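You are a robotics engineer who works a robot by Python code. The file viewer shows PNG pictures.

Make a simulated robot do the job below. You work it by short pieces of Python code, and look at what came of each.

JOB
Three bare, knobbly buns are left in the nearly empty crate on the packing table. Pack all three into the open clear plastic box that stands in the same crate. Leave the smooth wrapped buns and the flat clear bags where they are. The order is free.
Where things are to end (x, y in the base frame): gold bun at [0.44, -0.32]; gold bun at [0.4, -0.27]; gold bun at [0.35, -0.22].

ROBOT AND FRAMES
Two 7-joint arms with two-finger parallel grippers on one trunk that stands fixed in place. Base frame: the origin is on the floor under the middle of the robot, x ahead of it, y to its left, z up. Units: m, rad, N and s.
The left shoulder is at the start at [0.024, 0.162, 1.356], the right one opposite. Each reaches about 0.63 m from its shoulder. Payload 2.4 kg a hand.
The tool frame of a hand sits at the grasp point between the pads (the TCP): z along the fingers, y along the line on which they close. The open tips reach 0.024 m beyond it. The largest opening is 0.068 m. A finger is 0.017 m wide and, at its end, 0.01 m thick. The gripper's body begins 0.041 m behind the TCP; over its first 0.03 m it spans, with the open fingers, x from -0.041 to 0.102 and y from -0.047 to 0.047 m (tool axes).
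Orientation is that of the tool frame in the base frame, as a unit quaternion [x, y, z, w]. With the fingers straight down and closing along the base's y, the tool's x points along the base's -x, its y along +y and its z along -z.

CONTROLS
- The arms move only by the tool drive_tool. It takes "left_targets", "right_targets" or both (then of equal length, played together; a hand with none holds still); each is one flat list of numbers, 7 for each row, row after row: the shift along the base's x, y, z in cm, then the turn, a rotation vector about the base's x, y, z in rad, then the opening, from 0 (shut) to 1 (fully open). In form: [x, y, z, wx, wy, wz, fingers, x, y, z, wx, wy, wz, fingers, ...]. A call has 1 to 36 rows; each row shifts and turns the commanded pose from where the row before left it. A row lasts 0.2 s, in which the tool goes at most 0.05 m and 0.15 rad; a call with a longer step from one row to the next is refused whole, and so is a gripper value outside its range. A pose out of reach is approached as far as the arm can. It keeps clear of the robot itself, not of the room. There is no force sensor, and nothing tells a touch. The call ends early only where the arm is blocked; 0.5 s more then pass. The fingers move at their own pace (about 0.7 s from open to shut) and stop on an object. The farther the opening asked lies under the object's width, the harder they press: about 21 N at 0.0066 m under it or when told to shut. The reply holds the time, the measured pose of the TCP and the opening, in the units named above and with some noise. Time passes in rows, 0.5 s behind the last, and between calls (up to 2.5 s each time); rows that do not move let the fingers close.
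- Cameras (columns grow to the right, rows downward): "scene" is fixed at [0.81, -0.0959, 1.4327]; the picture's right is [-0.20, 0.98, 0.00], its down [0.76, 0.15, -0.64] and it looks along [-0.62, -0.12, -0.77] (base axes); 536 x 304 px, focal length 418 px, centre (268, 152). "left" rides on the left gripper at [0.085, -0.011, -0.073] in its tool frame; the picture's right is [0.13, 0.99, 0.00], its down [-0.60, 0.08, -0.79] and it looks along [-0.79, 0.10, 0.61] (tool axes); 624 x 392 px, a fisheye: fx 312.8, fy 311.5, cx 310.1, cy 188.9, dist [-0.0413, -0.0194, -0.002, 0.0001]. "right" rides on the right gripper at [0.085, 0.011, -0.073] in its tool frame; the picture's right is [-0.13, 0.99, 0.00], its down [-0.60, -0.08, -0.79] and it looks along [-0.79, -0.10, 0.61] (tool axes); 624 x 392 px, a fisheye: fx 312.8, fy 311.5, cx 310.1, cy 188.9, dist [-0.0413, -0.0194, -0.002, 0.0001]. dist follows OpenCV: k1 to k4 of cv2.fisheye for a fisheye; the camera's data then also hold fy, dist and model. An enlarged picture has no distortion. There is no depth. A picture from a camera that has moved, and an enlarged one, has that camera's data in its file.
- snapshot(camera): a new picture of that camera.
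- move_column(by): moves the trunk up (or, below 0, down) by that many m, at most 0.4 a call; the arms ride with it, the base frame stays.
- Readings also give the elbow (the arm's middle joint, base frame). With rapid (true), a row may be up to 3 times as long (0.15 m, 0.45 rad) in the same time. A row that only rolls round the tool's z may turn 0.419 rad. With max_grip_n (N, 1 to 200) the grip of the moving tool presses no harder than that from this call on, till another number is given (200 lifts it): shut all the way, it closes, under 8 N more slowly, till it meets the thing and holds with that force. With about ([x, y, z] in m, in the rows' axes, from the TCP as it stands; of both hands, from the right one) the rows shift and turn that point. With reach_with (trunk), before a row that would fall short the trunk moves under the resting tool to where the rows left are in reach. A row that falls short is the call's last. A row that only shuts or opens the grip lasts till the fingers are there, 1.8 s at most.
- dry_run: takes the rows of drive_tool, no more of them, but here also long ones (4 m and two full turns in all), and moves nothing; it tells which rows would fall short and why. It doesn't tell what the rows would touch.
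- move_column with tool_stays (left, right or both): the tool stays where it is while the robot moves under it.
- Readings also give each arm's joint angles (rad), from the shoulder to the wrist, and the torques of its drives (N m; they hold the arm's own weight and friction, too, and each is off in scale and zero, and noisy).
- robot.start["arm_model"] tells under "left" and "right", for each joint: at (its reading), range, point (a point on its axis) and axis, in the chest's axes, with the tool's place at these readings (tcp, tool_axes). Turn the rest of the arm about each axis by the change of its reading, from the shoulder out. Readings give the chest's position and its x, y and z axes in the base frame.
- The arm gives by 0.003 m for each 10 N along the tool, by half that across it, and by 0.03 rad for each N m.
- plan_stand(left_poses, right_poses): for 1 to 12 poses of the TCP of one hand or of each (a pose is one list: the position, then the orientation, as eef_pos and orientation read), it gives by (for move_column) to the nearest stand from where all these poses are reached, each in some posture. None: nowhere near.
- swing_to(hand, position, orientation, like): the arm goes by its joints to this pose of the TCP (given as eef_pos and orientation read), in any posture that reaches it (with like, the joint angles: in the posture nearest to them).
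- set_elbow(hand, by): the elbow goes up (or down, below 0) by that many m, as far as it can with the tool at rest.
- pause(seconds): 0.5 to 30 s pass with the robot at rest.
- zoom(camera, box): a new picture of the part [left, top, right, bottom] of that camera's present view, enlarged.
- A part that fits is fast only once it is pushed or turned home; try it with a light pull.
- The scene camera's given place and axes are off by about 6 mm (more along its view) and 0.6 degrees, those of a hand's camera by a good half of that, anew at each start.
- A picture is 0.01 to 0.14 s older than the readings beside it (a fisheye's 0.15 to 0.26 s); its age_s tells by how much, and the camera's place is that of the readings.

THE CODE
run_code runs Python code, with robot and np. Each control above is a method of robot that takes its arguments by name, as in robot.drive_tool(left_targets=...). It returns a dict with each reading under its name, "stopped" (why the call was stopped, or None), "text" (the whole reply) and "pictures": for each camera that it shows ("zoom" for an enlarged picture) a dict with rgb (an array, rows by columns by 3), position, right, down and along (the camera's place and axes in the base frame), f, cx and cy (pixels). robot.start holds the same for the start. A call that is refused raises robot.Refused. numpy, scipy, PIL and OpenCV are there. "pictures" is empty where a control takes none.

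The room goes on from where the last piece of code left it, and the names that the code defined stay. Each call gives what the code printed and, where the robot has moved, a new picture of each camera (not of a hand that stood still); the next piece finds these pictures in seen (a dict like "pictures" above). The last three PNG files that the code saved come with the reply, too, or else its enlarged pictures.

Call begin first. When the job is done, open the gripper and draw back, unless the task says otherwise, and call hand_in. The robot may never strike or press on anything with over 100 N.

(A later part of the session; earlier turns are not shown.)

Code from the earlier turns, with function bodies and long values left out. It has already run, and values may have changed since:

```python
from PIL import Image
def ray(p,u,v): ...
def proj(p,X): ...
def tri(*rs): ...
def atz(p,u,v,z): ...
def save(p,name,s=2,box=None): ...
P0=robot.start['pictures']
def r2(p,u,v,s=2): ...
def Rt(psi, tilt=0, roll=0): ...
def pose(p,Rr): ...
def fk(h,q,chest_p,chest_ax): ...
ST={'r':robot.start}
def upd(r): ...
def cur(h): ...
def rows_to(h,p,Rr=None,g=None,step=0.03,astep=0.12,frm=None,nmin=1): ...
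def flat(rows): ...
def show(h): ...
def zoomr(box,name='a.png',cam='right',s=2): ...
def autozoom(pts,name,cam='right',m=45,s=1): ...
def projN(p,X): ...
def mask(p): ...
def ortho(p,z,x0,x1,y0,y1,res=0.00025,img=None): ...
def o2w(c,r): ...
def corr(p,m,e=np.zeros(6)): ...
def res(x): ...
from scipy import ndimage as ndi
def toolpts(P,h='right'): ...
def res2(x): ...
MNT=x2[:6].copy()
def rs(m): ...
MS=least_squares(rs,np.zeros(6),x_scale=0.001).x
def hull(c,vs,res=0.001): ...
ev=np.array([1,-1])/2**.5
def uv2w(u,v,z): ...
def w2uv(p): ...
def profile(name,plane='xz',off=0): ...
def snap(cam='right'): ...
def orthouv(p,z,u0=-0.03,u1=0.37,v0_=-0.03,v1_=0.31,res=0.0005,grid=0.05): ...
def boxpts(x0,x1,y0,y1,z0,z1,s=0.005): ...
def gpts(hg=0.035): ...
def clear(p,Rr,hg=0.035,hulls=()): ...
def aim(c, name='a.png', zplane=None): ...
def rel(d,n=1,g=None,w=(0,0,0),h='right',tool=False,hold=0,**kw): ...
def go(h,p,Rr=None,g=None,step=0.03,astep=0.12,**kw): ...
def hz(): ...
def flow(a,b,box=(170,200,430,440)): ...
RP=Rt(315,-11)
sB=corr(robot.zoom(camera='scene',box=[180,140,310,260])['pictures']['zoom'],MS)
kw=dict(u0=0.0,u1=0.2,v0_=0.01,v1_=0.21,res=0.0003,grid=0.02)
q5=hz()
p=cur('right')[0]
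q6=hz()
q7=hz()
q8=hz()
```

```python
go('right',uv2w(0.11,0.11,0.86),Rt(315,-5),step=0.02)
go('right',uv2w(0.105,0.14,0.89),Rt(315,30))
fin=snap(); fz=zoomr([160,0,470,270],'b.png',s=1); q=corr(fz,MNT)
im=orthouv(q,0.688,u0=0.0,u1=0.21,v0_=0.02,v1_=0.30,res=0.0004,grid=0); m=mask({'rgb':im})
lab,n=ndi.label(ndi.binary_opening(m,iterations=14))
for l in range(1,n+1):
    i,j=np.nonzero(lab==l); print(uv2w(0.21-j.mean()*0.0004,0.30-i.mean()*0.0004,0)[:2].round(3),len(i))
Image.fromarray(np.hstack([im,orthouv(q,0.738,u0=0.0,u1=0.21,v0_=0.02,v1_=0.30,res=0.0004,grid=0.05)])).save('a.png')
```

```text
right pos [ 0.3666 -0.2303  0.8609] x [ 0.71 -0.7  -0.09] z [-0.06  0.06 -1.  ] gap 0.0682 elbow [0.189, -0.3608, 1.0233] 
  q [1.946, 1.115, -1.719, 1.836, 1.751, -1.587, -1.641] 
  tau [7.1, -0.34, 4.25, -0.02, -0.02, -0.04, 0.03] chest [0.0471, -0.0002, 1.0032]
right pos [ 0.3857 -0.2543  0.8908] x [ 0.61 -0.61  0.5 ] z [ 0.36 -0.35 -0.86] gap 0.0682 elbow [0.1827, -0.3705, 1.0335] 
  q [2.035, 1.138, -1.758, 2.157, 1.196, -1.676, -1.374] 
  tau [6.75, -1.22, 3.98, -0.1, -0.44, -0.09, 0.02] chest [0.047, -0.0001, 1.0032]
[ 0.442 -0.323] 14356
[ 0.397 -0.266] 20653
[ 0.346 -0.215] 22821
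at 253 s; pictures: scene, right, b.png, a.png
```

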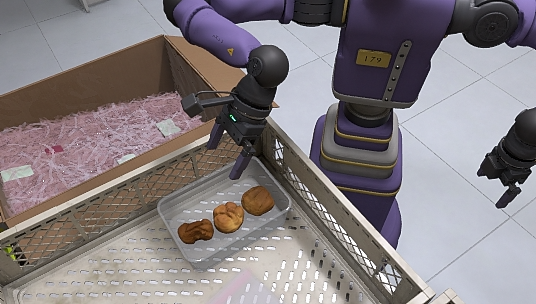

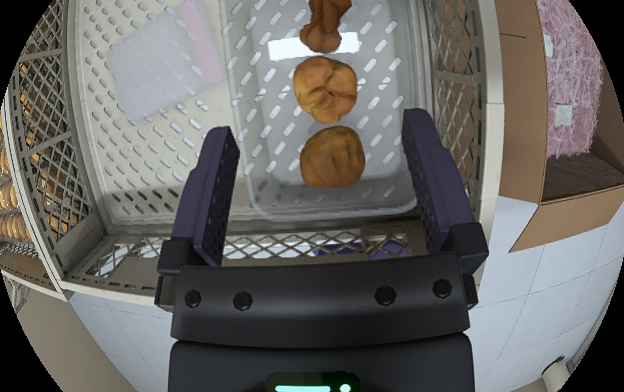

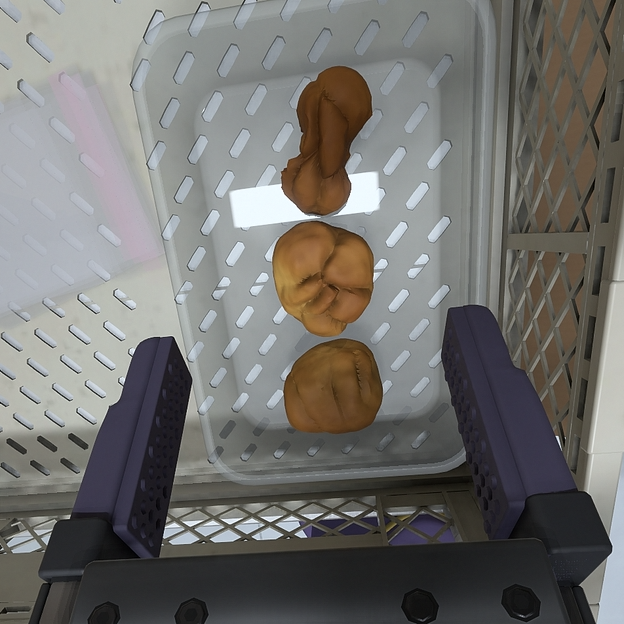

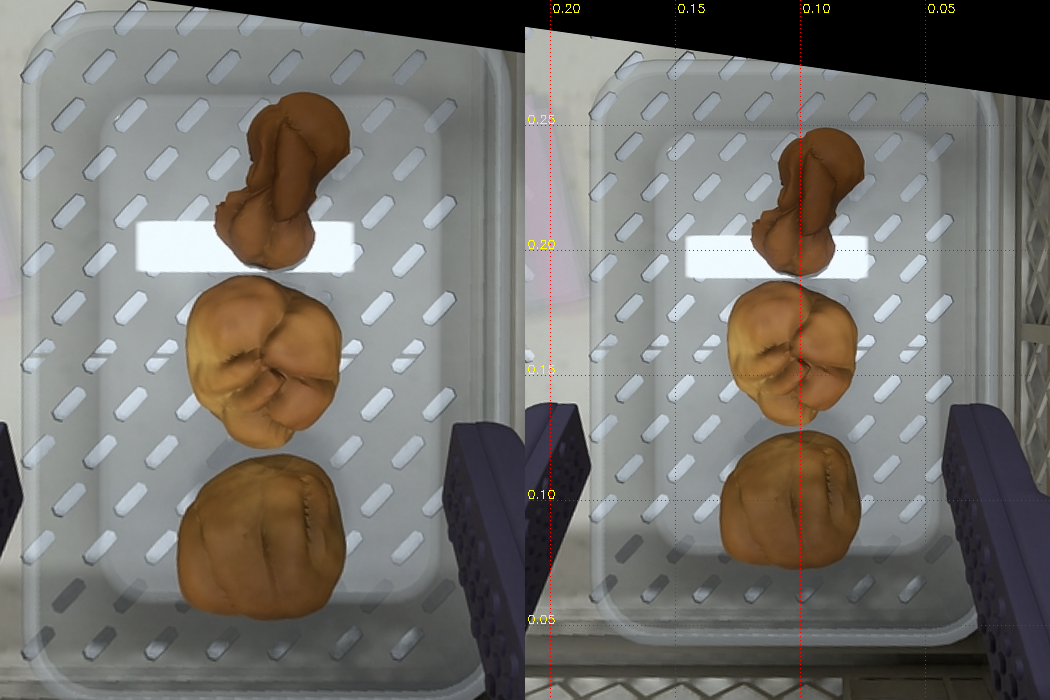

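```python
go('right',[0.39,-0.23,0.88],Rt(250))
go('right',[0.38,-0.21,0.87],Rt(180))
r=upd(robot.move_column(by=0.2)); print(r['stopped']); upd(robot.pause(seconds=0.5))
go('right',[0.26,-0.24,1.03],Rt(180))
upd(robot.pause(seconds=3)); e=snap(); show('left')
kw=dict(u0=-0.02,u1=0.46,v0_=-0.02,v1_=0.62,res=0.001,grid=0.1)
Image.fromarray(np.hstack([orthouv(corr(P0['right'],MNT),0.675,**kw),orthouv(corr(e,MNT),0.675,**kw)])).save('a.png')
q=zoomr([130,130,370,304],'b.png','scene',2)
```

```text
right pos [ 0.392  -0.2313  0.8791] x [-0.34 -0.94  0.01] z [-0.01 -0.   -1.  ] gap 0.0682 elbow [0.2038, -0.3546, 1.0251] 
  q [1.892, 1.035, -1.602, 1.745, 1.665, -1.66, -0.511] 
  tau [7.76, -0.8, 4.07, 0.03, -0.07, -0.08, 0.01] chest [0.0446, 0.0001, 1.0073]
right pos [ 0.3792 -0.21    0.8694] x [-1. -0. -0.] z [ 0. -0. -1.] gap 0.0682 elbow [0.208, -0.3555, 1.0218] 
  q [1.874, 1.031, -1.613, 1.857, 1.651, -1.618, 0.82] 
  tau [7.69, -0.05, 4.21, 0.08, -0.04, -0.02, -0.01] chest [0.0444, 0.0002, 1.0076]
None
right pos [ 0.2594 -0.2399  1.0312] x [-1.  0. -0.] z [ 0. -0. -1.] gap 0.0682 elbow [0.0931, -0.3942, 1.1887] 
  q [1.15, 1.4, -1.101, 2.311, 1.506, -1.623, 0.895] 
  tau [4.65, 2.13, 3.49, 0.26, -0.05, -0.1, -0.01] chest [0.0177, 0.0002, 1.207]
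left pos [0.25   0.249  0.9505] x [-0.34  0.94 -0.  ] z [-0. -0. -1.] gap 0.0678 elbow [0.0769, 0.3907, 1.1432] 
  q [0.347, 1.318, -0.597, 2.234, 1.204, -1.494, -0.431] 
  tau [3.68, 5.46, 3.86, 1.05, 0.0, 0.01, -0.04] chest [0.0178, 0.0002, 1.207]
at 268 s; pictures: scene, right, left, a.png, b.png
```

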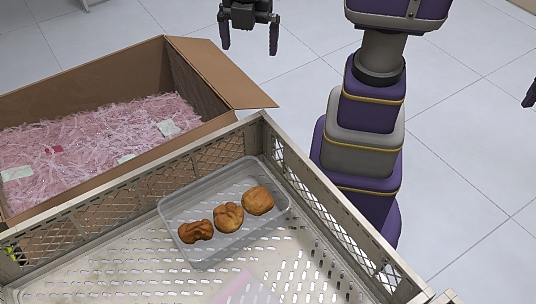

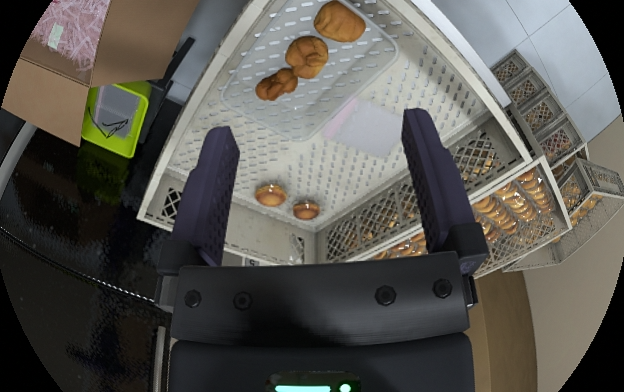

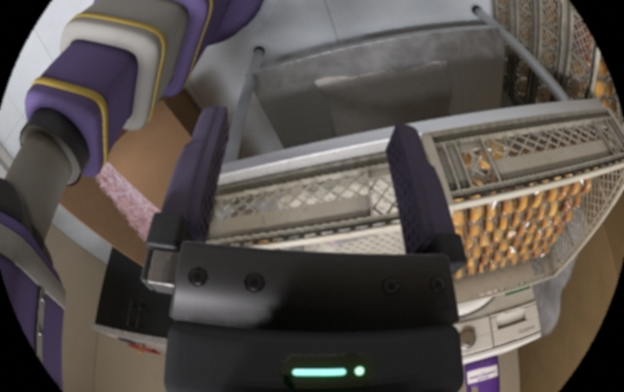

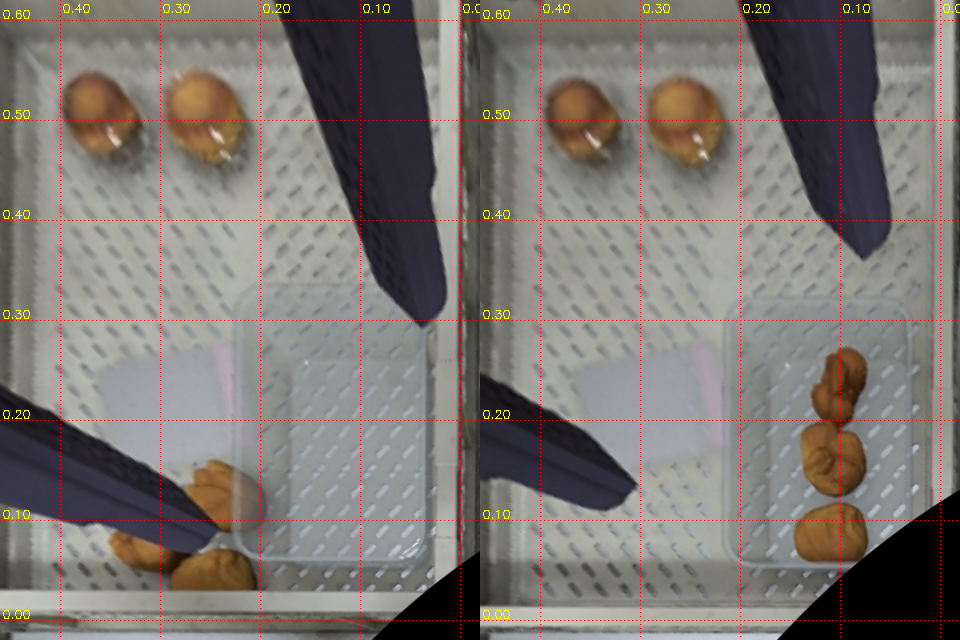

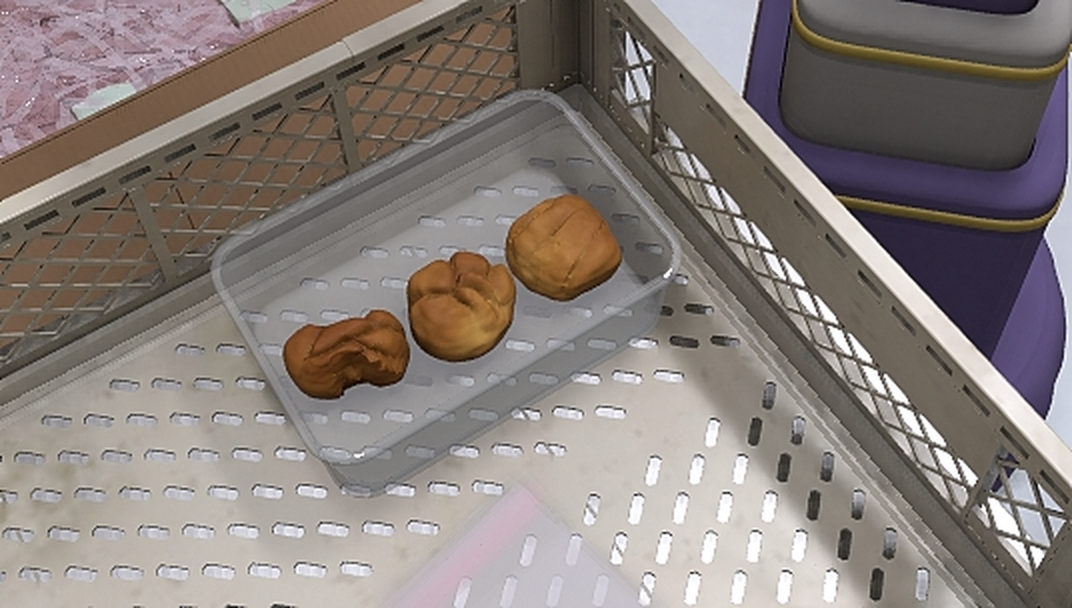

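Request:
hand_in()

```text
Handed in.
```

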